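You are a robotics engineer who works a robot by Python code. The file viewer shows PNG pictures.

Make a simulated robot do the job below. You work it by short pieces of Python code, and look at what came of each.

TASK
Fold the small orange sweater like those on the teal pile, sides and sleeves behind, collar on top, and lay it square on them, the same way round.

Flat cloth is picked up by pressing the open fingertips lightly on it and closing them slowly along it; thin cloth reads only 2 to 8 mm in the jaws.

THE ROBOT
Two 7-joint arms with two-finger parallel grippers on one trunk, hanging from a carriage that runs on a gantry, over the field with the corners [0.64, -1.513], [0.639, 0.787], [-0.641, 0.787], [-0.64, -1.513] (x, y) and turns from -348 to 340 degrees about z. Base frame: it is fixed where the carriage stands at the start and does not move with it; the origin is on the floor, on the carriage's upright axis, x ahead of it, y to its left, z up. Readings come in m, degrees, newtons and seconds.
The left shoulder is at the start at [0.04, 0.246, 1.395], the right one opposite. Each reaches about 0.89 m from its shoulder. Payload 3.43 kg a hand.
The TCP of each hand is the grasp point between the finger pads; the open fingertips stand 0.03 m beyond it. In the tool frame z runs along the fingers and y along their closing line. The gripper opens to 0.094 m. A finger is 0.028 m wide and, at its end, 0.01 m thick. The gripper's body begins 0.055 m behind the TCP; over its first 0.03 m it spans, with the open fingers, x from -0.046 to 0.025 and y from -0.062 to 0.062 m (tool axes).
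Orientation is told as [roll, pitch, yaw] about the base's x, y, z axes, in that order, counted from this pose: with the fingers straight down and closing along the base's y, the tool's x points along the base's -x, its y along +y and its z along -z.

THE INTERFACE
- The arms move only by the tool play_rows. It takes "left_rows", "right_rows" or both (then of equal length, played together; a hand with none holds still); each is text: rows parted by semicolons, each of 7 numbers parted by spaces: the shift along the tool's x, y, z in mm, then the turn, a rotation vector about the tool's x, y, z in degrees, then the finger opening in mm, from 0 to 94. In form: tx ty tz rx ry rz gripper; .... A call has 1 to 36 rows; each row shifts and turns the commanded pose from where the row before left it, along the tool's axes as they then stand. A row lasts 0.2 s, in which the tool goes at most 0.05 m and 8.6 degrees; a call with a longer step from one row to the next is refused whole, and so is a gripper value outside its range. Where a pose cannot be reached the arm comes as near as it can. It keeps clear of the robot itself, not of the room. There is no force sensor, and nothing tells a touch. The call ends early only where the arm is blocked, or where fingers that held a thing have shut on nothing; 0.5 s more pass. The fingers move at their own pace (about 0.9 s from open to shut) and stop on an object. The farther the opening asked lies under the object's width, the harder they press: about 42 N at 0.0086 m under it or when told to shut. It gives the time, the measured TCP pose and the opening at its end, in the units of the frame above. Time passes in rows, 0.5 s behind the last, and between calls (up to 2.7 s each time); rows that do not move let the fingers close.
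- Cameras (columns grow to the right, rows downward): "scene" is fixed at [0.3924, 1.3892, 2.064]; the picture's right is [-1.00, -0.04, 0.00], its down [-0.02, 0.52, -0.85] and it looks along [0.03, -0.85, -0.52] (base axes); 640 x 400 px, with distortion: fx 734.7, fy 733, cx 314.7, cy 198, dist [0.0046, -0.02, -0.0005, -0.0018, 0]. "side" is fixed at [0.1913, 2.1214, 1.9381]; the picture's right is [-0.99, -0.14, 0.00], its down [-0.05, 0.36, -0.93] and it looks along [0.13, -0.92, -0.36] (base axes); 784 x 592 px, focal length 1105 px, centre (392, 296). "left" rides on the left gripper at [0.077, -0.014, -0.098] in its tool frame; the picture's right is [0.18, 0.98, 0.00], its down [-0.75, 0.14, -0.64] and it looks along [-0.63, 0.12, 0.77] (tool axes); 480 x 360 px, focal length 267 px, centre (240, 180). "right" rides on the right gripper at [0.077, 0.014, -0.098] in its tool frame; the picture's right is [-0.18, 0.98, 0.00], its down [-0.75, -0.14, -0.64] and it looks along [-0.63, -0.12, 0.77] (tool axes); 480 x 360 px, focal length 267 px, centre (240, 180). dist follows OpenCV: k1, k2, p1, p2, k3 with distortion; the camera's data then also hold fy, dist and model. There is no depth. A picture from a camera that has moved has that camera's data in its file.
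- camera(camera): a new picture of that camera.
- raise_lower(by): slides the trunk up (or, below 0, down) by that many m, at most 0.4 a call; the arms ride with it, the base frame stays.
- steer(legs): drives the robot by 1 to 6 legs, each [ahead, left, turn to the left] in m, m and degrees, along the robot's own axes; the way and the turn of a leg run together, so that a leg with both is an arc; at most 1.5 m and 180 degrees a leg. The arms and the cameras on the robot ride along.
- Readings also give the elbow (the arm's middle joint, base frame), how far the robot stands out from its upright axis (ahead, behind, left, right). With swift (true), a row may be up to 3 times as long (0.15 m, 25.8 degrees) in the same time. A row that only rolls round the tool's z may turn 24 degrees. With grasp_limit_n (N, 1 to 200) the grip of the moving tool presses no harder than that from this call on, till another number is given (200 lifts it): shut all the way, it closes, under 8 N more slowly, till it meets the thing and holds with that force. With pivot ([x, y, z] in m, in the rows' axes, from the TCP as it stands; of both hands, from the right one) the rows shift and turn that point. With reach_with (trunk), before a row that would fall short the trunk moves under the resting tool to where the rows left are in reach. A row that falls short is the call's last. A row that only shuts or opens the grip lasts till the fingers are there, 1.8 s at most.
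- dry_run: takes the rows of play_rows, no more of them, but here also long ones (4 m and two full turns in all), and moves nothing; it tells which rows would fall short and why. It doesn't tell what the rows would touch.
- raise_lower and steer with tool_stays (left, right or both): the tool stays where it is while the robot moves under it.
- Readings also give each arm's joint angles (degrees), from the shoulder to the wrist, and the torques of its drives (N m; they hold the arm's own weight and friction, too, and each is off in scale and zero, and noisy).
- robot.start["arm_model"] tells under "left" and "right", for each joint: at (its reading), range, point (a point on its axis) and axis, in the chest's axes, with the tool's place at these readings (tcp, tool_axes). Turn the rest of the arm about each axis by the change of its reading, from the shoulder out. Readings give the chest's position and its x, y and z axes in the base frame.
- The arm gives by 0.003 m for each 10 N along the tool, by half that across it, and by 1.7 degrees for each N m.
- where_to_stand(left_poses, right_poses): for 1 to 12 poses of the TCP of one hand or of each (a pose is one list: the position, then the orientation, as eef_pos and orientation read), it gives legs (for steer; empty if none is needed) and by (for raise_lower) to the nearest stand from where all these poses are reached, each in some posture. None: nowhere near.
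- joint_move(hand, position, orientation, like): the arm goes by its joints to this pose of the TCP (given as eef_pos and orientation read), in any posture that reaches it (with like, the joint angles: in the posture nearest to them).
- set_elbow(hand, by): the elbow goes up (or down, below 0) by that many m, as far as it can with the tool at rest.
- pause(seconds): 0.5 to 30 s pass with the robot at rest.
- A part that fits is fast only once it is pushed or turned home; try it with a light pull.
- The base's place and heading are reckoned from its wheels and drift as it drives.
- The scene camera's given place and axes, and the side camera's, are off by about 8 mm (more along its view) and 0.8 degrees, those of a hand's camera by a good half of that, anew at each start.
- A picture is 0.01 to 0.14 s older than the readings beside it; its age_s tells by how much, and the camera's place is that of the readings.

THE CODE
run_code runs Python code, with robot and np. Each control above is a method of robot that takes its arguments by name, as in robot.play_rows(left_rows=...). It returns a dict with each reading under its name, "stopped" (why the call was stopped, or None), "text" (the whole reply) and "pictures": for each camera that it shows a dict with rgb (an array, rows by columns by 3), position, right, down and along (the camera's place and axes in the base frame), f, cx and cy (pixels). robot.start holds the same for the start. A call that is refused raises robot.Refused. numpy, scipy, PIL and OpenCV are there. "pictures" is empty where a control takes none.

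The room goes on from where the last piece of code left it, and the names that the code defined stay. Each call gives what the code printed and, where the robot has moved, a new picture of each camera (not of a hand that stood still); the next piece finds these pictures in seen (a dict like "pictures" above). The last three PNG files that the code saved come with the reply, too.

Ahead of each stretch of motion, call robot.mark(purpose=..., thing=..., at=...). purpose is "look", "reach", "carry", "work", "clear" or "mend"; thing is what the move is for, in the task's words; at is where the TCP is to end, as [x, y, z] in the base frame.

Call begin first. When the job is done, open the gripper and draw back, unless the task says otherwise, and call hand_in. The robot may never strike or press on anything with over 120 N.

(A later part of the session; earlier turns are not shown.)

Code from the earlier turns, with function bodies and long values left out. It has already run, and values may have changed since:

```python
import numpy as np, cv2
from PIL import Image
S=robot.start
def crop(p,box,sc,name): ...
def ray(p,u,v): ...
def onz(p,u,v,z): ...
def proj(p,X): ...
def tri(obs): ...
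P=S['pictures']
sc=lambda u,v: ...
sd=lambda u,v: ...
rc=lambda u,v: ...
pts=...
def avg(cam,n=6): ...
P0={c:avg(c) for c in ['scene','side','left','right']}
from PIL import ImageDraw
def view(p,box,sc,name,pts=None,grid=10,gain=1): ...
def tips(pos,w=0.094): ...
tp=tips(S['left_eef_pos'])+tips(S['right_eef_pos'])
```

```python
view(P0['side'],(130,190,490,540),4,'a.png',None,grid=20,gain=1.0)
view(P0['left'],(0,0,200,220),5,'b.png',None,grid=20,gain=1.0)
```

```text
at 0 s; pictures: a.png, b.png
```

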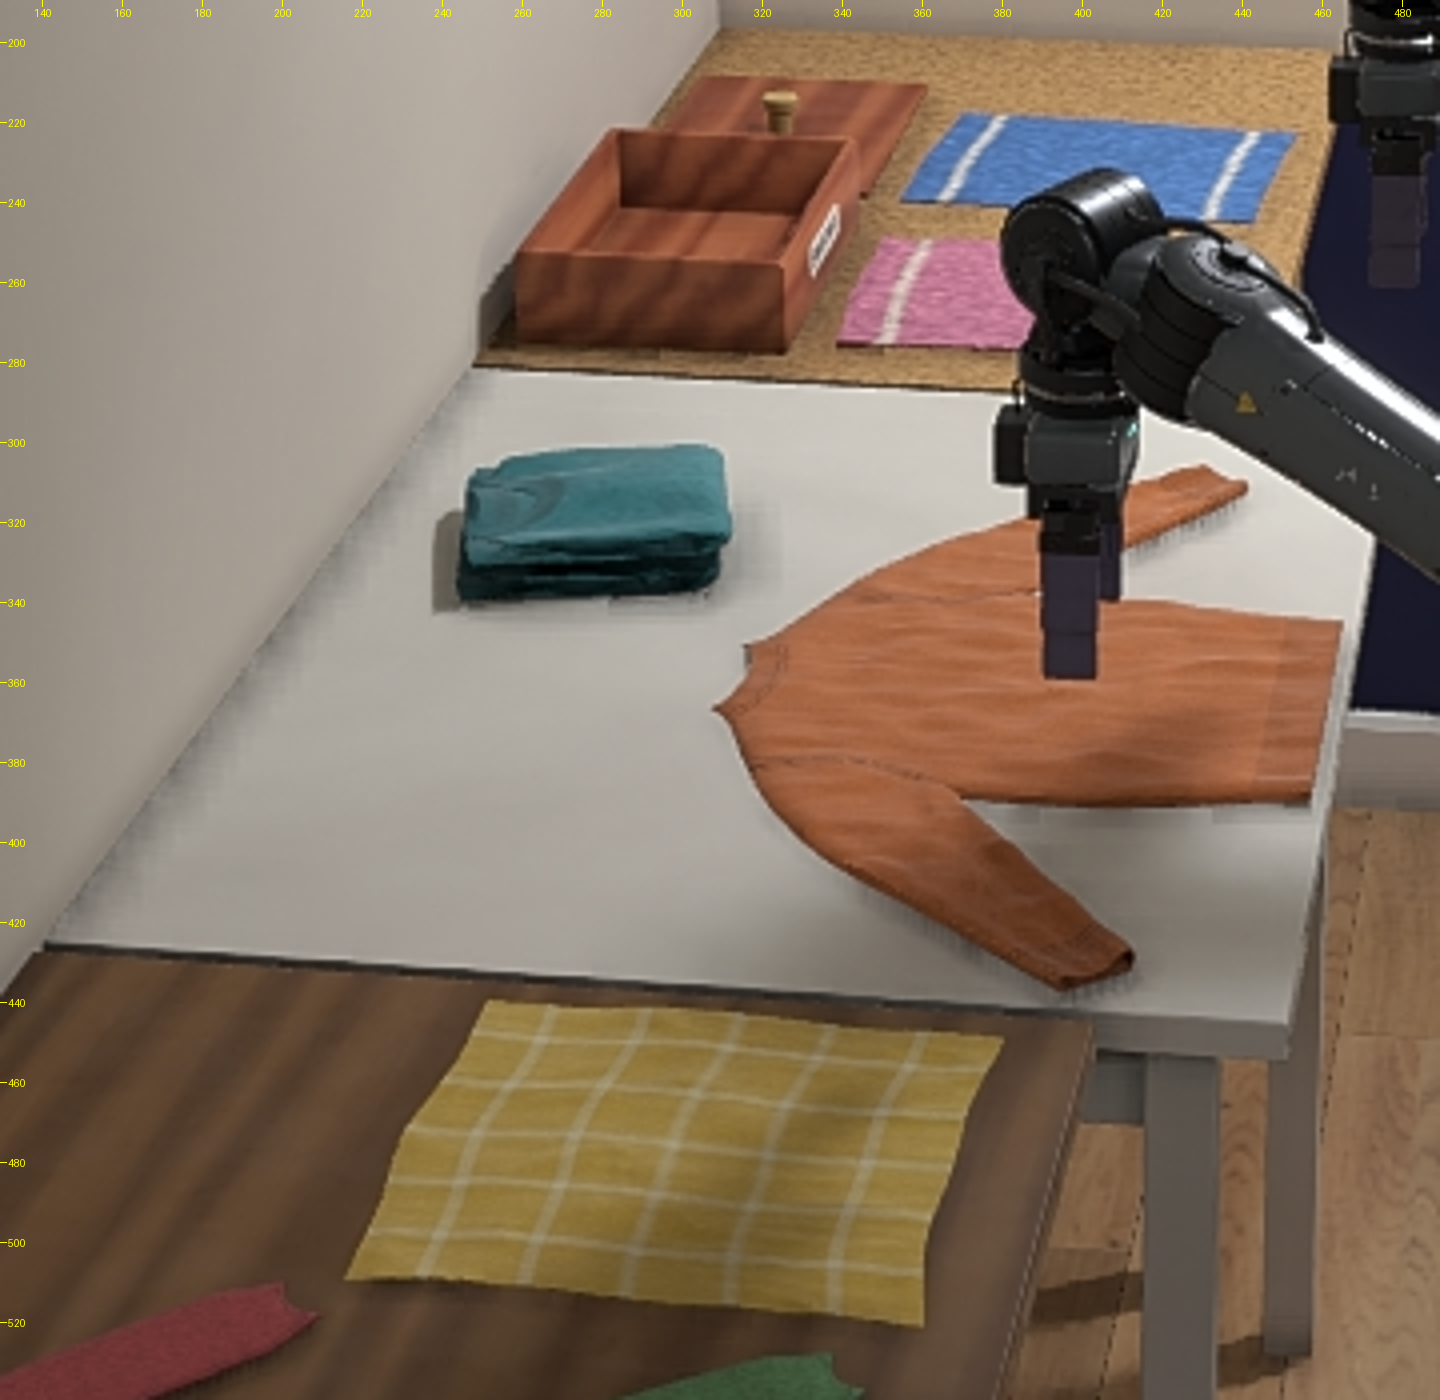

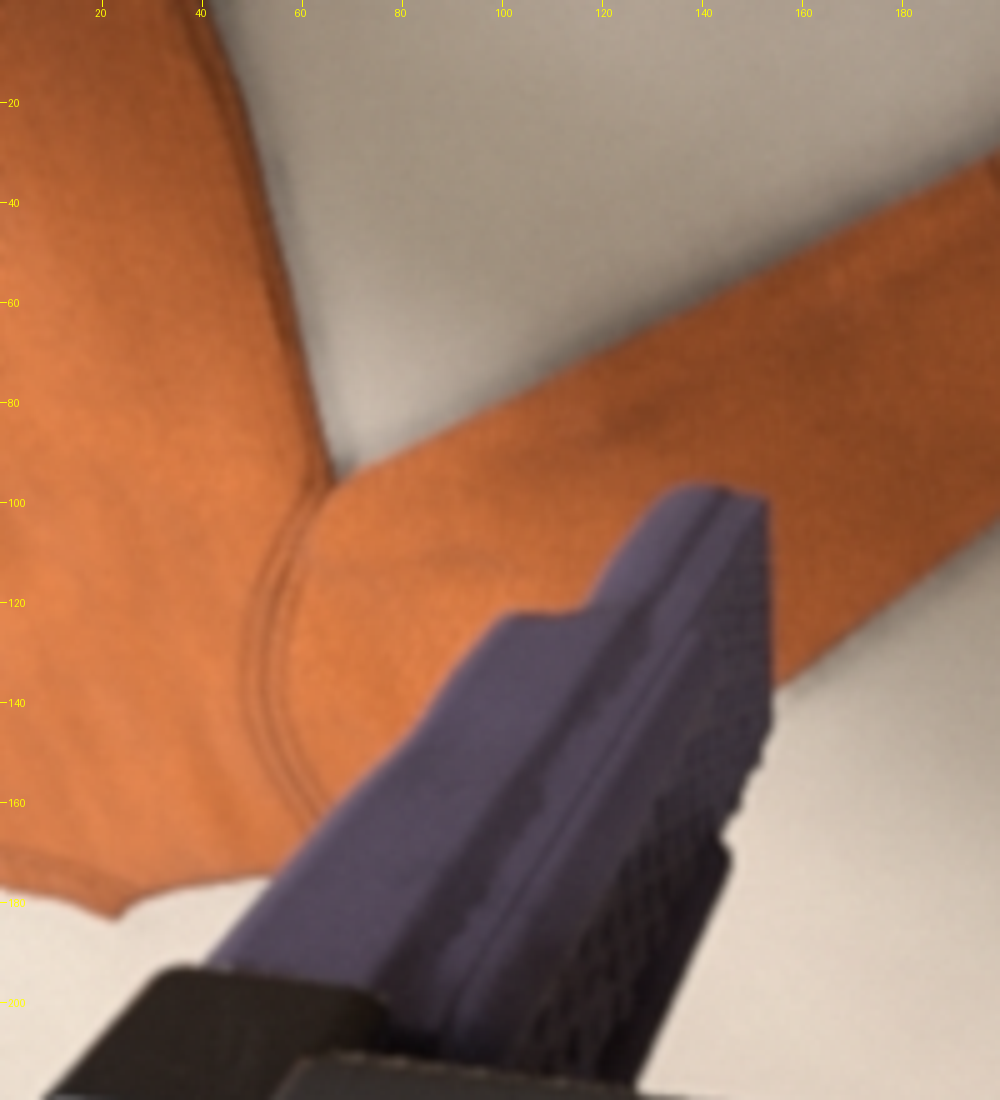

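```python
from scipy.spatial.transform import Rotation as Ro
from scipy.optimize import least_squares
R0=np.diag([-1.,1,-1])
def Rof(o): return Ro.from_euler('xyz',o,degrees=True).as_matrix()@R0
def corr(p,d):
    q=dict(p); B=np.stack([p['right'],p['down'],p['along']],1)
    q['position']=np.array(p['position'])+B@d[:3]
    B2=B@Ro.from_rotvec(d[3:]).as_matrix()
    q['right'],q['down'],q['along']=B2.T; return q
s4=lambda x,y:('scene',70+x/4-.5,60+y/4-.5)
d4=lambda x,y:('side',130+x/4-.5,190+y/4-.5)
l4=lambda x,y:('left',60+x/4-.5,y/4-.5)
r4=lambda x,y:('right',60+x/4-.5,y/4-.5)
O={
'b1':[s4(398,311),d4(516,253)],'b2':[s4(626,315),d4(783,261)],'b3':[s4(628,386),d4(785,353)],'b4':[s4(466,168),d4(610,128)],
'lid':[s4(717,89),d4(928,85)],'pk':[s4(670,374),d4(836,346)],'bl1':[s4(708,212),d4(901,201)],'bl2':[s4(1019,129),d4(1297,133)],'bl3':[s4(997,227),d4(1255,221)],
'T1':[s4(1134,1150),d4(1287,1023)],'t1b':[s4(1133,1175),d4(1286,1058)],'T2':[s4(38,1110),d4(45,941)],'T3':[s4(367,411),d4(472,367)],
'y1':[s4(894,1186),d4(1004,1039),l4(944,338)],'y2':[s4(437,1166),d4(487,1000),l4(752,919)],
'y3':[s4(819,1226),d4(908,1065),l4(1006,489)],'y4':[s4(736,1220),d4(817,1057),l4(956,609)],'y5':[s4(655,1214),d4(727,1048),l4(902,706)],'y6':[s4(574,1213),d4(633,1042),l4(869,797)],'y7':[s4(490,1213),d4(536,1040),l4(846,875)],
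'hemL':[s4(1123,880),d4(1310,795),r4(1431,92)],
'hemR':[d4(1343,621),r4(621,254)],
'pitL':[s4(830,893),d4(962,798),r4(1366,605),('left',66.3,96)],
'pitR':[s4(862,651),d4(1039,593),r4(690,706)],
'colL':[s4(603,799),d4(712,708),r4(1106,882),('left',22.7,183.5)],
'colR':[s4(624,721),d4(743,645),r4(935,903)],
'cuffL_in':[s4(996,1083),d4(1134,957),l4(696,62)],
'cuffL_out':[s4(937,1122),d4(1063,990),l4(784,239)],
'cuffR_in':[d4(1249,487),r4(173,552)],
'cuffR_out':[d4(1206,464),r4(149,635)],
}
LP,RP=np.array(S['left_eef_pos']),np.array(S['right_eef_pos'])
LR,RR=Rof(S['left_orientation']),Rof(S['right_orientation'])
cams=['scene','side','left','right']
names=list(O)
X0=np.array([tri([(P0[c],u,v) for c,u,v in O[k]])[0] for k in names])
def res(z,verbose=False):
    C={c:corr(P0[c],z[6*i:6*i+6]) for i,c in enumerate(cams)}
    hg,hw,tz,zt=z[24:28]; X=z[28:].reshape(-1,3); r=[]
    for k,x in zip(names,X):
        for c,u,v in O[k]:
            sg=0.4 if c in('scene','side') else 0.8
            if k[:3] in('cuf','pit','hem'): sg*=2
            e=(proj(C[c],x)[0]-(u,v)); r+=list(e/sg)
            if verbose and np.abs(e).max()>1: print(k,c,e.round(1))
        if k[0]=='T': r.append((x[2]-zt)/.001)
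        if k[:3] in('hem','col','pit'): r.append((x[2]-zt-.005)/.003)
    for c,Pp,R,loc,uv in [('scene',LP,LR,(-1,1),(300.6,286.2)),('scene',LP,LR,(1,1),(312.5,286.4)),('scene',RP,RR,(-1,1),(358.9,168.5)),('scene',RP,RR,(1,1),(369.3,168.7)),
        ('side',LP,LR,(-1,1),(390.5,359.3)),('side',LP,LR,(1,1),(403.5,359.4)),('side',RP,RR,(-1,1),(471.8,261.2)),('side',RP,RR,(1,1),(484,261.5))]:
        e=proj(C[c],Pp+R@[loc[0]*hw,hg+.007,tz])[0]-uv; r+=list(e/.5)
        if verbose: print(c,e.round(1))
    for c,Pp,R,loc,uv in [('left',LP,LR,(1,-1),(153,99.8)),('left',LP,LR,(-1,-1),(154,147)),('left',LP,LR,(1,1),(334.8,131)),('left',LP,LR,(-1,1),(316.8,170)),
        ('right',RP,RR,(1,1),(324.5,105.8)),('right',RP,RR,(-1,1),(323.8,150.8)),('right',RP,RR,(1,-1),(148.5,136.8)),('right',RP,RR,(-1,-1),(165.8,173.8))]:
        e=proj(C[c],Pp+R@[loc[0]*hw,loc[1]*hg,tz])[0]-uv; r+=list(e/1)
        if verbose: print(c,e.round(1))
    for i,c in enumerate(cams):
        k=1 if i<2 else .55
        r+=list(z[6*i:6*i+3]/(np.array([.005,.005,.01])*k))+list(z[6*i+3:6*i+6]/(np.radians(.5)*k))
    r+=[(hg-.047)/.001,(hw-.014)/.001,(tz-.03)/.001]
    return np.array(r)
z0=np.r_[np.zeros(24),.047,.014,.03,.775,X0.ravel()]
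sol=least_squares(res,z0,loss='soft_l1',x_scale=.01); z=sol.x; res(z,True)
D={c:z[6*i:6*i+6] for i,c in enumerate(cams)}
for c in cams: print(c,(D[c][:3]*1000).round(1),np.degrees(D[c][3:]).round(2))
print(z[24:28]); cov=np.linalg.inv(sol.jac.T@sol.jac); print('sd zt',cov[27,27]**.5)
XX=dict(zip(names,z[28:].reshape(-1,3)))
for k in names: print(k,XX[k].round(4))
```

```text
pitR side [-1.  -0.1]
cuffL_out left [ 0.2 -1.9]
scene [0.2 0.1]
scene [0.2 0.3]
scene [ 0.3 -0. ]
scene [-0.2  0. ]
side [-0.3 -0.5]
side [0.  0.2]
side [ 0.2 -0.4]
side [-0.6 -0.1]
left [ 0.1 -0. ]
left [ 0.2 -0.8]
left [0.1 0. ]
left [-0.6  0.9]
right [0.  0.1]
right [-0.1 -0.7]
right [-0.3 -0.4]
right [0.5 0.6]
scene [ 1.6  0.5 -5. ] [ 0.03 -0.07 -0.46]
side [-2.1 -1.5  1.4] [-0.07  0.44  0.04]
left [-1.2  0.8 -0.6] [-0.02 -0.11 -0.1 ]
right [ 1.1 -2.4 -3.8] [-0.55  0.06  0.04]
[0.04834587 0.01395469 0.03005797 0.77877324]
sd zt 0.0021146505995755247
b1 [ 1.0165 -0.9655  0.8538]
b2 [ 0.808  -0.9542  0.8614]
b3 [ 0.8102 -0.9612  0.7853]
b4 [ 1.013  -1.2672  0.86  ]
lid [ 0.8103 -1.6399  0.7943]
pk [ 0.7771 -0.996   0.7801]
bl1 [ 0.7849 -1.3438  0.7827]
bl2 [ 0.4724 -1.5676  0.7865]
bl3 [ 0.486  -1.3115  0.7896]
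T1 [0.3471 0.0142 0.7789]
t1b [0.3471 0.0153 0.7583]
T2 [1.0436 0.0133 0.7785]
T3 [ 1.0407 -0.9135  0.7789]
y1 [0.4949 0.0577 0.7821]
y2 [0.7793 0.0547 0.7827]
y3 [0.5398 0.0948 0.7832]
y4 [0.5895 0.0934 0.7838]
y5 [0.6394 0.088  0.7819]
y6 [0.6899 0.0889 0.782 ]
y7 [0.7417 0.0919 0.7812]
hemL [ 0.3551 -0.2494  0.787 ]
hemR [ 0.3552 -0.5182  0.784 ]
pitL [ 0.5618 -0.2273  0.7835]
pitR [ 0.5605 -0.5364  0.7842]
colL [ 0.7356 -0.3332  0.7817]
colR [ 0.7351 -0.4297  0.7831]
cuffL_in [ 0.4351 -0.031   0.7892]
cuffL_out [0.4723 0.0017 0.7841]
cuffR_in [ 0.4368 -0.735   0.787 ]
cuffR_out [ 0.4705 -0.7634  0.7917]
at 0 s; pictures: none, as the robot has not moved
```

```python
ZT=0.779
def C(p,c): return corr(p,D[c])
def top(p,z,xr,yr,ppm=1500,name=None,marks=None,gain=1,step=.05):
    # picture: up = +x, left = +y
    H=int((xr[1]-xr[0])*ppm);W=int((yr[1]-yr[0])*ppm)
    xs=xr[1]-(np.arange(H)+.5)/ppm; ys=yr[1]-(np.arange(W)+.5)/ppm
    G=np.stack(np.meshgrid(xs,ys,indexing='ij'),-1).reshape(-1,2); G=np.c_[G,np.full(len(G),z)]
    uv=proj(p,G).reshape(H,W,2).astype(np.float32)
    uv[((G-p['position'])@p['along']).reshape(H,W)<=0]=-10
    a=cv2.remap(p['rgb'],uv[...,0],uv[...,1],cv2.INTER_CUBIC)
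    im=Image.fromarray(np.clip(a*float(gain),0,255).astype(np.uint8)); d=ImageDraw.Draw(im,'RGBA')
    for x in np.arange(np.ceil(xr[0]/step)*step,xr[1],step):
        r=(xr[1]-x)*ppm; d.line([0,r,W,r],fill=(255,255,255,70)); d.text((2,r-10),'%.2f'%x,fill=(0,0,255))
    for y in np.arange(np.ceil(yr[0]/step)*step,yr[1],step):
        c=(yr[1]-y)*ppm; d.line([c,0,c,H],fill=(255,255,255,70)); d.text((c+2,2),'%.2f'%y,fill=(0,0,255))
    if marks is not None:
        for m in marks:
            r=(xr[1]-m[0])*ppm;c=(yr[1]-m[1])*ppm; d.ellipse([c-3,r-3,c+3,r+3],outline=(0,255,0))
    if name: im.save(name)
    return im
top(C(P0['scene'],'scene'),.784,(.3,1.05),(-.85,.05),name='a.png')
top(C(P0['right'],'right'),.784,(.3,.8),(-.85,.05),name='b.png')
s14=lambda x,y:(C(P0['scene'],'scene'),155+x/14-.5,180+y/14-.5)
d14=lambda x,y:(C(P0['side'],'side'),232+x/14-.5,292+y/14-.5)
for k,o in {'nearR top':[s14(928,455),d14(1130,435)],'farR':[s14(860,122),d14(1085,145)],'farL':[s14(145,213),d14(240,213)],'nearL':[s14(165,610),d14(230,553)],'botL':[s14(135,708),d14(190,672)],'botR':[s14(880,610),d14(1060,615)],'neck':[s14(415,295),d14(548,270)]}.items():
    print(k,*tri(o))
top(C(P0['scene'],'scene'),.83,(.7,1.05),(-.8,-.4),ppm=2500,name='c.png',gain=1.4)
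```

```text
nearR top [ 0.76366541 -0.5341861   0.81665886] [array([0., 0.]), array([-0., -0.])]
farR [ 0.80115676 -0.67381305  0.81931769] [array([0., 0.]), array([ 0., -0.])]
farL [ 0.9646309  -0.64065833  0.80883069] [array([0., 0.]), array([ 0., -0.])]
nearL [ 0.9243689  -0.47747812  0.80672496] [array([0.1, 0. ]), array([-0.1, -0. ])]
botL [ 0.93156316 -0.47080461  0.78485326] [array([0.2, 0. ]), array([-0.2, -0. ])]
botR [ 0.77359901 -0.51486232  0.78724429] [array([-0.1,  0. ]), array([ 0.1, -0. ])]
neck [ 0.88886136 -0.58589843  0.82272551] [array([0.1, 0. ]), array([-0.1, -0. ])]
at 0 s; pictures: a.png, b.png, c.png
```

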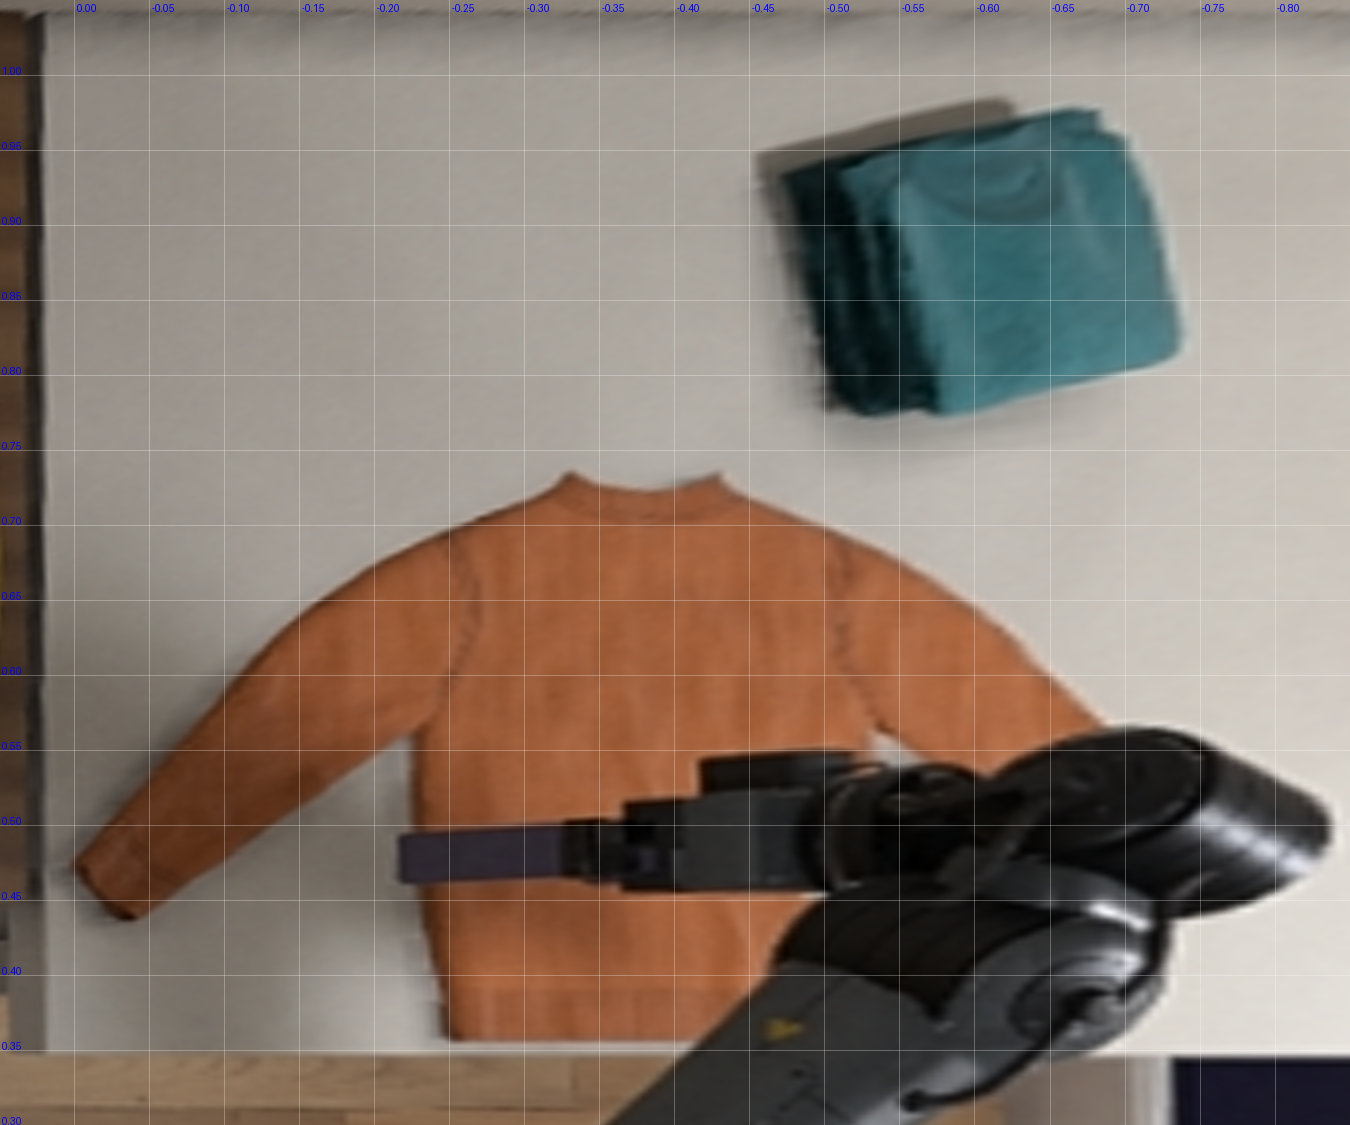

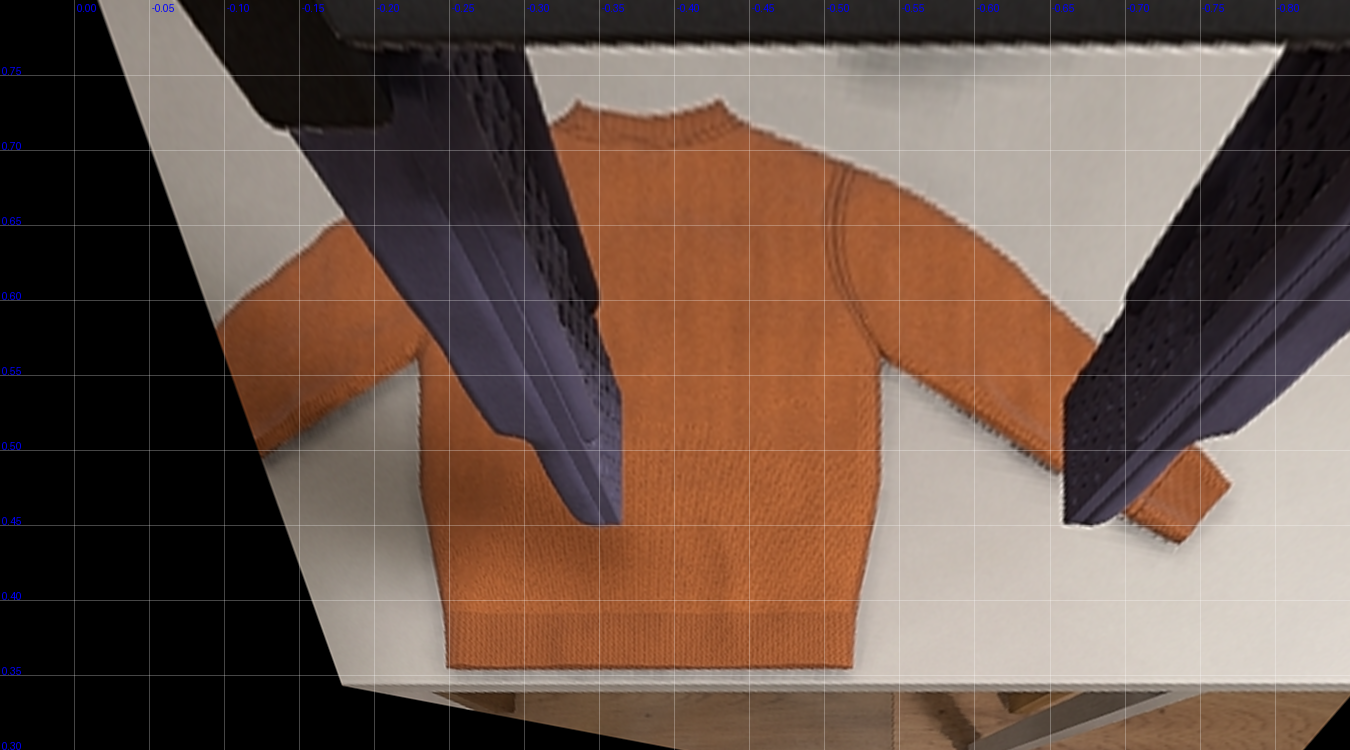

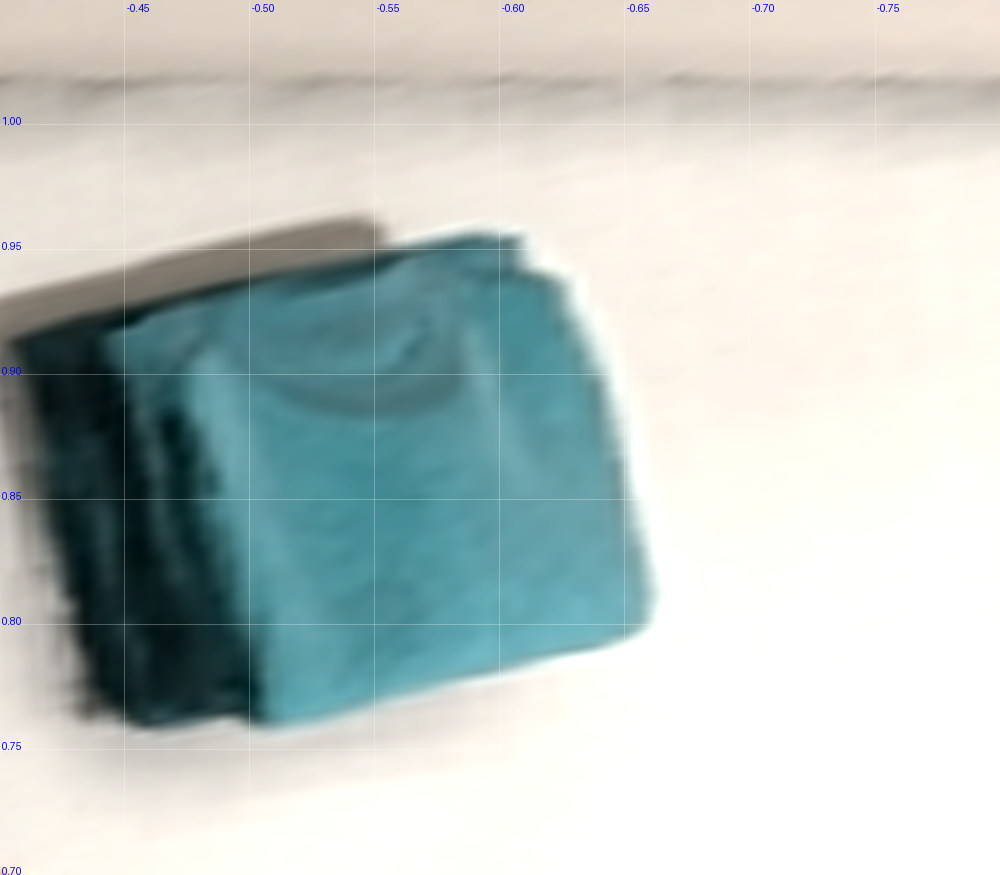

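```python
from scipy.interpolate import PchipInterpolator, CubicSpline
AM=S['arm_model']
def fk(h,q):
    m=AM[h]; R=np.eye(3);t=np.zeros(3);pts=[]
    for i in range(7):
        a=np.array(m['axis'][i]);a=a/np.linalg.norm(a);p=np.array(m['point'][i]);pts.append(R@p+t)
        Ri=Ro.from_rotvec(a*np.radians(q[i]-m['at'][i])).as_matrix()
        t=R@(p-Ri@p)+t;R=R@Ri
    return R@np.array(m['tcp'])+t,R@np.array(m['tool_axes']).T,np.array(pts)
def ik(h,p,R,stand,q0,wq=.0005):
    x,y,hd,zc=stand;Rb=Ro.from_euler('z',hd,degrees=True).as_matrix()
    pl=Rb.T@(np.array(p)-[x,y,zc]);Rl=Rb.T@R;rg=np.array(AM[h]['range']);mid=rg.mean(1);hf=(rg[:,1]-rg[:,0])/2
    def f(q):
        a,b,_=fk(h,q);return np.r_[(a-pl)*10,Ro.from_matrix(b@Rl.T).as_rotvec()*2,wq*(q-q0)/10,.01*((q-mid)/hf)**5]
    s=least_squares(f,np.clip(q0,rg[:,0]+1,rg[:,1]-1),bounds=(rg[:,0],rg[:,1]))
    a,b,pts=fk(h,s.x)
    return s.x,np.linalg.norm(a-pl),np.degrees(Ro.from_matrix(b@Rl.T).magnitude()),pts@Rb.T+[x,y,zc]
np.set_printoptions(suppress=True,linewidth=170)
qL=np.array(S['left_joint angles']);qR=np.array(S['right_joint angles'])
def chk(h,poses,stand,q):
    for p,o in poses:
        q,e,er,pts=ik(h,p,Rof(o) if np.ndim(o)==1 else o,stand,q);print(h,p,'err %.3f %.1f'%(e,er),q.round(0),'elbow',pts[3].round(2))
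    return q
for stand in [(0,-.1,0,1.395),(0,-.15,0,1.30),(0.0,-.2,15,1.33)]:
    print(stand)
    chk('right',[((.46,-.3,.95),(0,0,-25)),((.467,-.03,.807),(0,0,-48)),((.47,-.25,.97),(0,0,-30)),((.46,-.45,.92),(0,0,-10)),((.46,-.58,.85),(30,0,0)),((.39,-.36,.82),(0,0,-14))],stand,qR)
    chk('left',[((.38,.15,1.0),(0,0,0)),((.385,-.26,.807),(0,0,0)),((.385,-.335,.82),(30,0,0))],stand,qL)
print(Rof((30,0,0))[:,2])
```

```text
(0, -0.1, 0, 1.395)
right (0.46, -0.3, 0.95) err 0.000 0.0 [ 70.  38. -93.  93. -75. -17. 169.] elbow [ 0.31 -0.53  1.29]
right (0.467, -0.03, 0.807) err 0.000 0.0 [ 36. -12. -44.  38. -44. -66. 132.] elbow [ 0.25 -0.25  1.14]
right (0.47, -0.25, 0.97) err 0.000 0.0 [  10.   -4.  -10.  100.   -5. -110.   46.] elbow [ 0.13 -0.32  1.07]
right (0.46, -0.45, 0.92) err 0.000 0.0 [   7.    1.   15.   95.   -4. -102.   -1.] elbow [ 0.11 -0.36  1.06]
right (0.46, -0.58, 0.85) err 0.000 0.0 [  31.   10.   61.   49.  -28. -100.  -26.] elbow [ 0.22 -0.43  1.12]
right (0.39, -0.36, 0.82) err 0.000 0.0 [ -7.  -0.   4.  95.  -8. -88.  18.] elbow [ 0.03 -0.35  1.05]
left (0.38, 0.15, 1.0) err 0.003 1.4 [  -6.   -0.    1.  122.    0. -115.   -1.] elbow [0.04 0.15 1.05]
left (0.385, -0.26, 0.807) err 0.000 0.0 [ 22. -20. -47.  47. -16. -75.  66.] elbow [0.18 0.01 1.12]
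left (0.385, -0.335, 0.82) err 0.065 18.1 [ 26. -23. -66.  46.  -8. -87.  72.] elbow [ 0.18 -0.01  1.13]
(0, -0.15, 0, 1.3)
right (0.46, -0.3, 0.95) err 0.039 17.5 [-66. 147.  42. 109. -43.  11. 172.] elbow [ 0.32 -0.56  1.4 ]
right (0.467, -0.03, 0.807) err 0.264 52.6 [-66. 147.  31. 124.  -5. -11. 172.] elbow [ 0.32 -0.57  1.39]
right (0.47, -0.25, 0.97) err 0.058 25.1 [-66. 147.  47. 109. -43.  13. 172.] elbow [ 0.32 -0.56  1.4 ]
right (0.46, -0.45, 0.92) err 0.000 0.0 [-66. 143.  30. 105. -43.   8. 162.] elbow [ 0.31 -0.59  1.39]
right (0.46, -0.58, 0.85) err 0.030 5.0 [-66. 133.   1.  90.   4.  32. 140.] elbow [ 0.26 -0.65  1.36]
right (0.39, -0.36, 0.82) err 0.070 10.0 [-66. 147.  18. 120. -20.  -6. 172.] elbow [ 0.32 -0.57  1.39]
left (0.38, 0.15, 1.0) err 0.027 13.2 [  -6.   -1.    9.  134.   -0. -115.   -9.] elbow [0.04 0.1  0.96]
left (0.385, -0.26, 0.807) err 0.000 0.0 [ 13. -13. -48.  78.  12. -97.  36.] elbow [0.13 0.   0.99]
left (0.385, -0.335, 0.82) err 0.031 8.1 [  28.  -23.  -65.   55.    5. -107.   57.] elbow [ 0.19 -0.06  1.04]
(0.0, -0.2, 15, 1.33)
right (0.46, -0.3, 0.95) err 0.042 22.3 [-66. 131.  34. 117. -37.   1. 172.] elbow [ 0.38 -0.61  1.4 ]
right (0.467, -0.03, 0.807) err 0.245 58.8 [-66. 147.  23. 121.   0. -13. 172.] elbow [ 0.42 -0.52  1.42]
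right (0.47, -0.25, 0.97) err 0.056 30.6 [-66. 135.  38. 115. -37.   5. 172.] elbow [ 0.39 -0.59  1.41]
right (0.46, -0.45, 0.92) err 0.000 0.0 [-63. 130.  21. 115. -40.  -2. 169.] elbow [ 0.38 -0.61  1.41]
right (0.46, -0.58, 0.85) err 0.007 1.1 [-66. 112.  -0.  93.  -2.  29. 133.] elbow [ 0.31 -0.7   1.35]
right (0.39, -0.36, 0.82) err 0.075 13.1 [-66. 144.   6. 124.  -9. -11. 172.] elbow [ 0.41 -0.55  1.41]
left (0.38, 0.15, 1.0) err 0.018 8.4 [   7.   -0.   -1.  116.   -0. -115.  -14.] elbow [0.05 0.07 1.  ]
left (0.385, -0.26, 0.807) err 0.000 0.0 [ 13. -17. -50.  69.  -0. -90.  37.] elbow [ 0.1  -0.04  1.03]
left (0.385, -0.335, 0.82) err 0.040 10.9 [  25.  -23.  -74.   57.    0. -100.   55.] elbow [ 0.14 -0.07  1.06]
[ 0.         0.5       -0.8660254]
at 0 s; pictures: none, as the robot has not moved
```

```python
qN=np.array([15,15,0,80,0,-90,0.])
def margin(h,q):
    rg=np.array(AM[h]['range']);return np.minimum(q-rg[:,0],rg[:,1]-q).min()
PR=[((.467,-.03,.807),(0,0,-48)),((.467,-.05,.90),(0,0,-45)),((.47,-.25,.97),(0,0,-30)),((.46,-.45,.92),(0,0,-10)),((.46,-.58,.85),(20,0,0)),((.39,-.36,.82),(0,0,-14))]
PL=[((.385,-.26,.807),(0,0,0)),((.385,-.335,.82),(20,0,0))]
out=[]
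for x in(0,.06,.12):
  for y in(-.15,-.22,-.29):
    for hd in (0,):
      for zc in(1.33,1.395):
        st=(x,y,hd,zc);m=[];E=0
        for h,PP in(('right',PR),('left',PL)):
            q=qN
            for p,o in PP:
                q,e,er,pts=ik(h,p,Rof(o),st,q);m.append(margin(h,q));E=max(E,e)
        print(st,round(E,3),np.round(m))
```

```text
(0, -0.15, 0, 1.33) 0.02 [ 4.  6.  0.  2.  6. 17. 10.  0.]
(0, -0.15, 0, 1.395) 0.028 [ 1.  6.  6. 12. 16. 23. 10.  0.]
(0, -0.22, 0, 1.33) 0.087 [ 0.  0.  0.  0.  0. 16. 17.  5.]
(0, -0.22, 0, 1.395) 0.026 [ 0.  0.  7. 12. 16. 24. 16.  1.]
(0, -0.29, 0, 1.33) 0.042 [ 0.  0.  0.  2.  7. 16. 19.  8.]
(0, -0.29, 0, 1.395) 0.057 [ 0.  0. 10. 12. 11. 20. 21. 14.]
(0.06, -0.15, 0, 1.33) 0.011 [ 7.  9.  0.  1.  3. 18. 15.  0.]
(0.06, -0.15, 0, 1.395) 0.017 [ 7. 10.  4. 11. 13. 25. 14.  0.]
(0.06, -0.22, 0, 1.33) 0.009 [ 0.  1.  0.  1.  3. 17. 19.  7.]
(0.06, -0.22, 0, 1.395) 0.01 [ 0.  2.  5. 11. 13. 26. 20.  7.]
(0.06, -0.29, 0, 1.33) 0.029 [ 0.  0.  0.  1.  5. 16. 19.  4.]
(0.06, -0.29, 0, 1.395) 0.041 [ 0.  0.  6. 11. 11. 24. 25. 15.]
(0.12, -0.15, 0, 1.33) 0.012 [11.  7.  0.  1.  0. 20. 19.  0.]
(0.12, -0.15, 0, 1.395) 0.008 [10. 15.  3. 12. 10. 25. 17.  0.]
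(0.12, -0.22, 0, 1.33) 0.011 [ 3.  6.  0.  1.  1. 19. 19.  4.]
(0.12, -0.22, 0, 1.395) 0.0 [ 1.  6.  3. 12. 11. 29. 25. 10.]
(0.12, -0.29, 0, 1.33) 0.02 [ 0.  0.  0.  1.  3. 17. 19.  2.]
(0.12, -0.29, 0, 1.395) 0.028 [ 0.  0.  4. 12. 11. 29. 30. 12.]
at 0 s; pictures: none, as the robot has not moved
```

```python
ST={}
def upd(r,show=True):
    global last
    last=r
    for h in('left','right'):
        if h+'_eef_pos' in r:
            ST[h]=dict(p=np.array(r[h+'_eef_pos']),R=Rof(r[h+'_orientation']),w=r[h+'_width'],q=np.array(r[h+'_joint angles']))
            if show: print(h,r[h+'_eef_pos'],r[h+'_orientation'],'w',r[h+'_width'],'q',r[h+'_joint angles'],'tq',r[h+'_joint torques'],'elb',r[h+'_elbow'])
    if show: print('t',r.get('time'),'stopped',r['stopped'],r.get('robot x, y, heading'),r.get('chest position'))
robot.mark(purpose='reach',thing="the orange sweater's right cuff",at=[.467,-.735,.807])
r=robot.steer(legs=[[.10,-.575,0]]);upd(r);print(r['text'])
```

```text
left [0.5685, -0.5849, 1.0165] [0.0, 0.0, 0.7] w 0.0941 q [21.8, -7.3, -38.0, 91.1, 19.4, -114.0, 20.0] tq [10.8, -5.59, 2.69, 8.09, -0.04, 0.13, 0.04] elb [0.29, -0.387, 1.095]
right [0.4365, -1.0475, 1.0797] [-0.1, -0.1, 0.7] w 0.0941 q [-35.9, 88.1, 27.9, 118.1, -83.6, -5.3, 116.8] tq [8.1, 14.42, 9.24, -1.37, -0.02, 0.1, -0.02] elb [0.177, -1.158, 1.382]
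t 4.4 stopped None [0.1063, -0.573, 0.5] [0.1054, -0.5736, 1.3952]
time: 4.4
left_eef_pos: [0.5685, -0.5849, 1.0165]
left_orientation: [0.0, 0.0, 0.7]
left_width: 0.0941
left_joint angles: [21.8, -7.3, -38.0, 91.1, 19.4, -114.0, 20.0]
left_joint torques: [10.8, -5.59, 2.69, 8.09, -0.04, 0.13, 0.04]
left_elbow: [0.29, -0.387, 1.095]
right_eef_pos: [0.4365, -1.0475, 1.0797]
right_orientation: [-0.1, -0.1, 0.7]
right_width: 0.0941
right_joint angles: [-35.9, 88.1, 27.9, 118.1, -83.6, -5.3, 116.8]
right_joint torques: [8.1, 14.42, 9.24, -1.37, -0.02, 0.1, -0.02]
right_elbow: [0.177, -1.158, 1.382]
trunk travel left (down, up): [-0.628, 0.153]
robot x, y, heading: [0.1063, -0.573, 0.5]
stands out: [0.51, 0.09, 0.31, 0.65]
chest position: [0.1054, -0.5736, 1.3952]
chest axes: [[0.9999, 0.0123, 0.0], [-0.0123, 0.9999, -0.0001], [0.0, 0.0001, 1.0]]
at 4 s; pictures: scene, right, left, side
```

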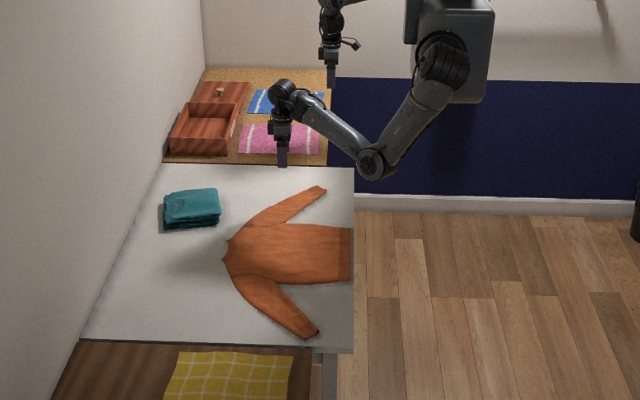

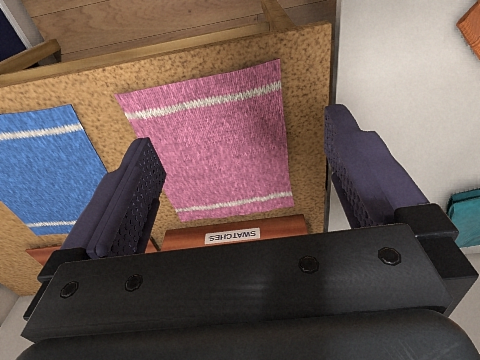

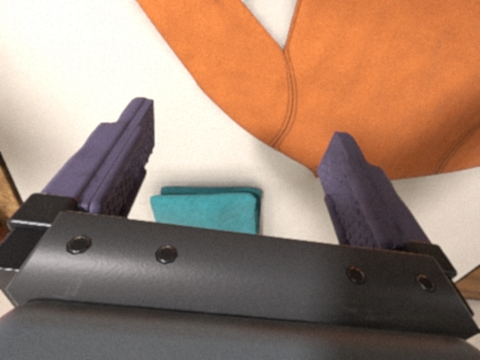

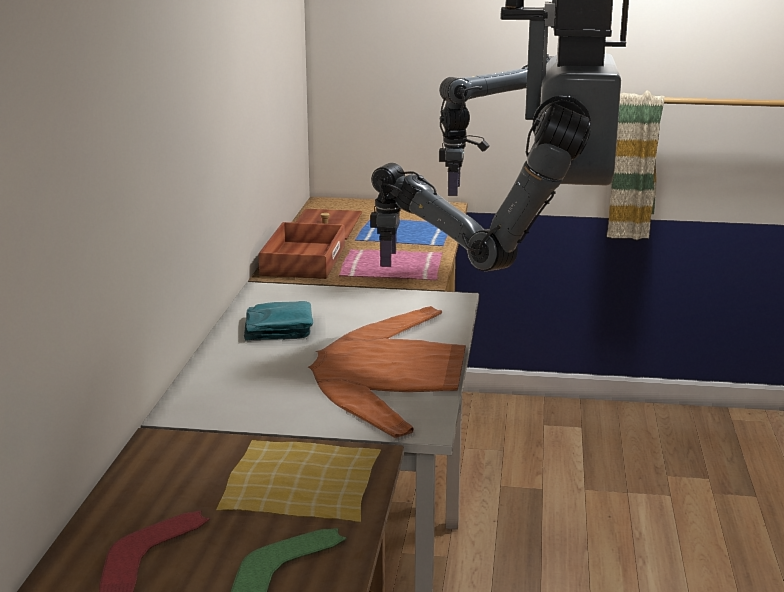

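```python
P1={c:avg(c,4) for c in cams}
top(C(P1['left'],'left'),.784,(.45,.9),(-.8,-.25),name='a.png',ppm=2200)
top(C(P1['scene'],'scene'),.784,(.3,1.0),(-.85,.05),name='b.png')
tp=tips(ST['left']['p'])+tips(ST['right']['p'])
a=view(C(P1['scene'],'scene'),(260,60,350,180),7,None,tp,gain=1.3)
b=view(C(P1['left'],'left'),(130,160,290,250),7,None,None,gain=1.0)
im=Image.new('RGB',(a.width+b.width,max(a.height,b.height)));im.paste(a,(0,0));im.paste(b,(a.width,0));im.save('c.png')
```

```text
at 4 s; pictures: a.png, b.png, c.png
```

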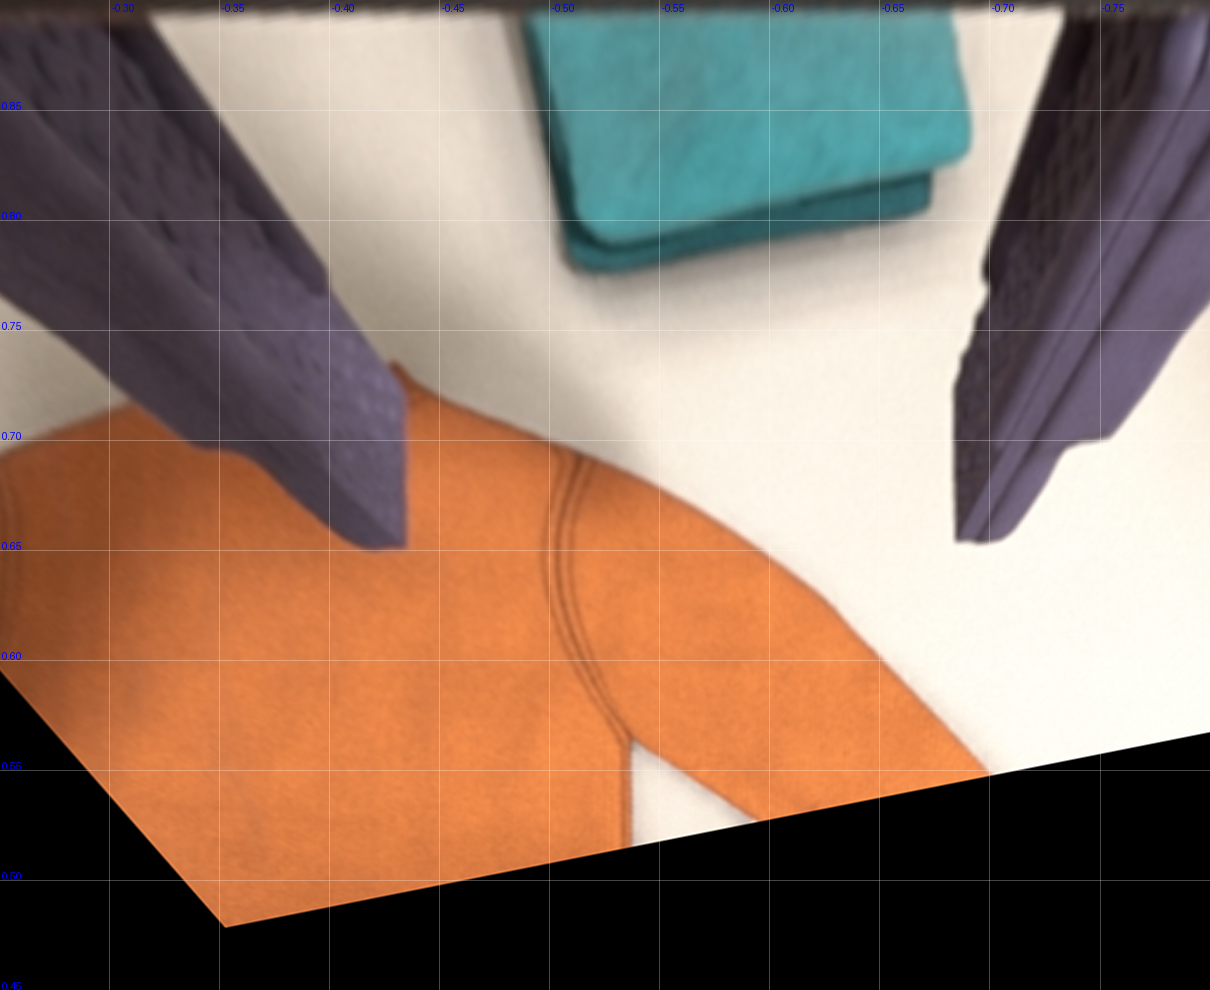

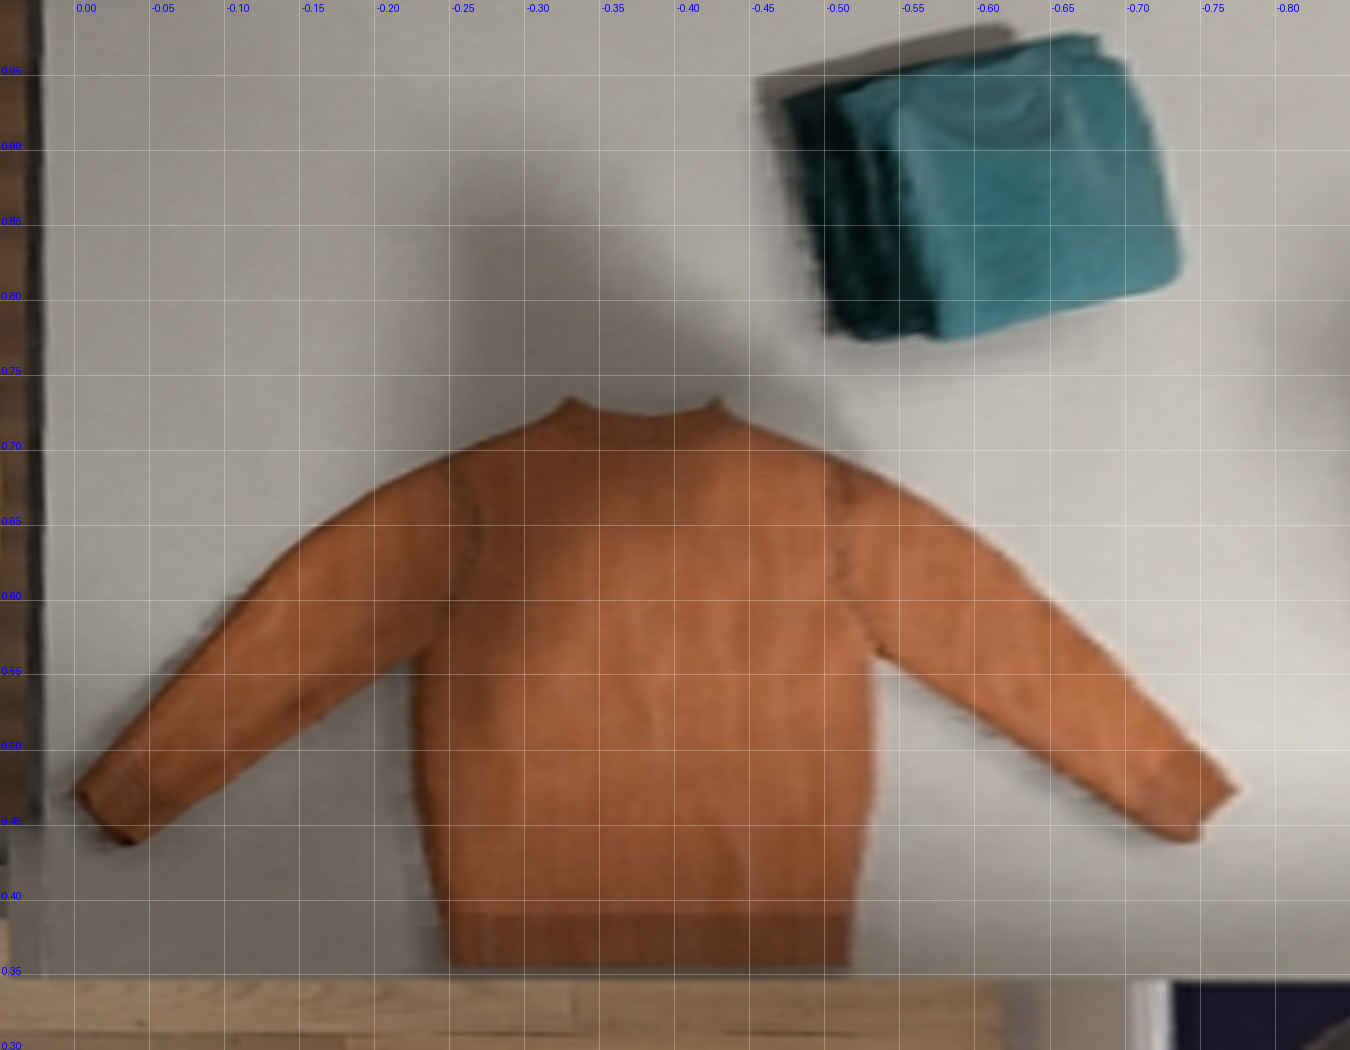

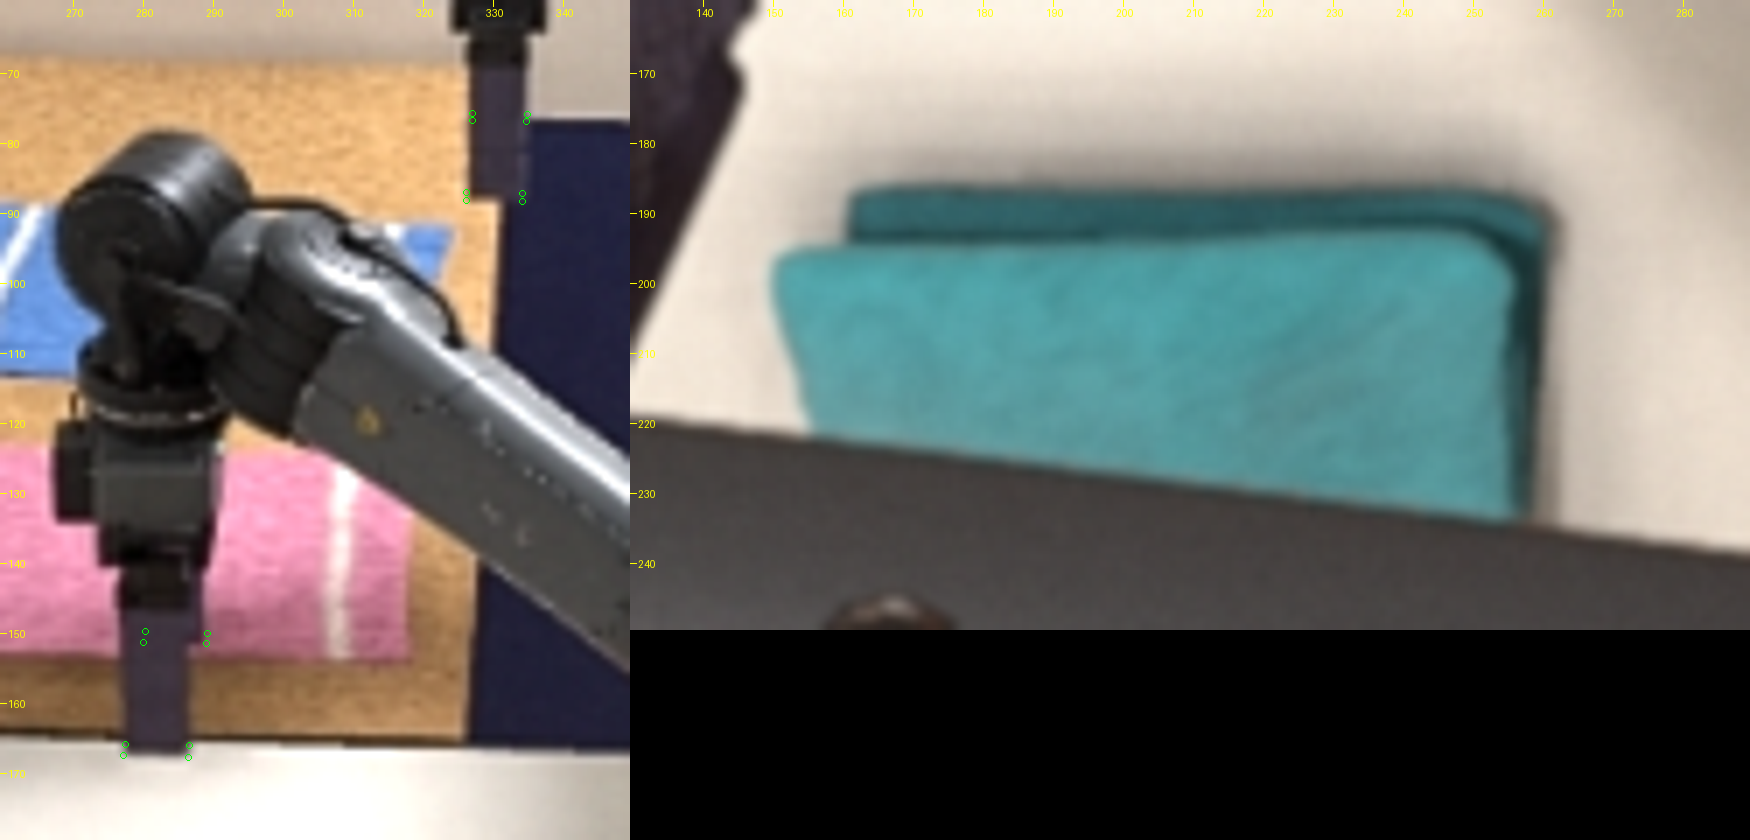

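```python
CMD={}
def sync(h): CMD[h]=dict(p=ST[h]['p'].copy(),R=ST[h]['R'].copy(),w=ST[h]['w']*1000)
sync('left');sync('right')
def path(h,wps,n,ease=True,start=None):
    """wps: (pos, orientation or R, opening mm[, fraction]); smooth path of n rows from the commanded pose"""
    c=start or CMD[h]
    Ps=[c['p']]+[np.array(w[0],float) for w in wps]
    Rs=[c['R']]+[Rof(w[1]) if np.ndim(w[1])==1 else w[1] for w in wps]
    Ws=[c['w']]+[w[2] for w in wps]
    if len(wps[0])>3: s=np.array([0]+[w[3] for w in wps],float)
    else:
        s=np.cumsum([0]+[max(np.linalg.norm(Ps[i+1]-Ps[i]),.2*Ro.from_matrix(Rs[i].T@Rs[i+1]).magnitude(),1e-4) for i in range(len(wps))])
    s=s/s[-1]; t=np.arange(1,n+1)/n
    if ease: t=.25*t+.75*(.5-.5*np.cos(np.pi*t))
    Rm=Rs[len(Rs)//2]
    rv=np.array([Ro.from_matrix(R@Rm.T).as_rotvec() for R in Rs])
    f=PchipInterpolator(s,np.c_[np.array(Ps),rv,Ws])(t)
    return [dict(p=a[:3],R=Ro.from_rotvec(a[3:6]).as_matrix()@Rm,w=float(a[6])) for a in f]
def rows(h,seq):
    c=CMD[h];out=[]
    for s in seq:
        d=c['R'].T@(s['p']-c['p'])*1000;rv=Ro.from_matrix(c['R'].T@s['R']).as_rotvec(degrees=True)
        out.append(' '.join('%.2f'%v for v in np.r_[d,rv,np.clip(s['w'],0,94)]));c=s
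    return '; '.join(out)
def play(dry=False,show=True,kw={},**seqs):
    n=max(len(s) for s in seqs.values())
    seqs={h:s+[s[-1]]*(n-len(s)) for h,s in seqs.items()}
    a={h+'_rows':rows(h,s) for h,s in seqs.items()}
    if dry: print(robot.dry_run(**a)['text']);return
    r=robot.play_rows(**a,**kw);upd(r,show)
    for h,s in seqs.items():
        CMD[h]=dict(s[-1]);e=ST[h]['p']-CMD[h]['p']
        print(h,'off mm',(e*1000).round(1),'deg %.1f'%np.degrees(Ro.from_matrix(ST[h]['R'].T@CMD[h]['R']).magnitude()))
    if r['stopped']: print(r['text'])
    return r
sq=path('left',[((.48,-.715,.92),(0,0,40),76),((.468,-.738,.86),(0,0,48),72)],10)
play(dry=True,left=sq+path('left',[((.468,-.738,.807),(0,0,48),72)],3,start=sq[-1]))
```

```text
left hand would fall short: row 5, 6, 7, 8, 9, 10, 11, 12, 13 (row 5: the arm would meet the robot's body; short by 0.012 m and 2.0 degrees; the last pose is in reach with the trunk moved by -0.25 m; with reach_with the robot looks for a place from which the rows are in reach)
at 4 s; pictures: scene, side
```

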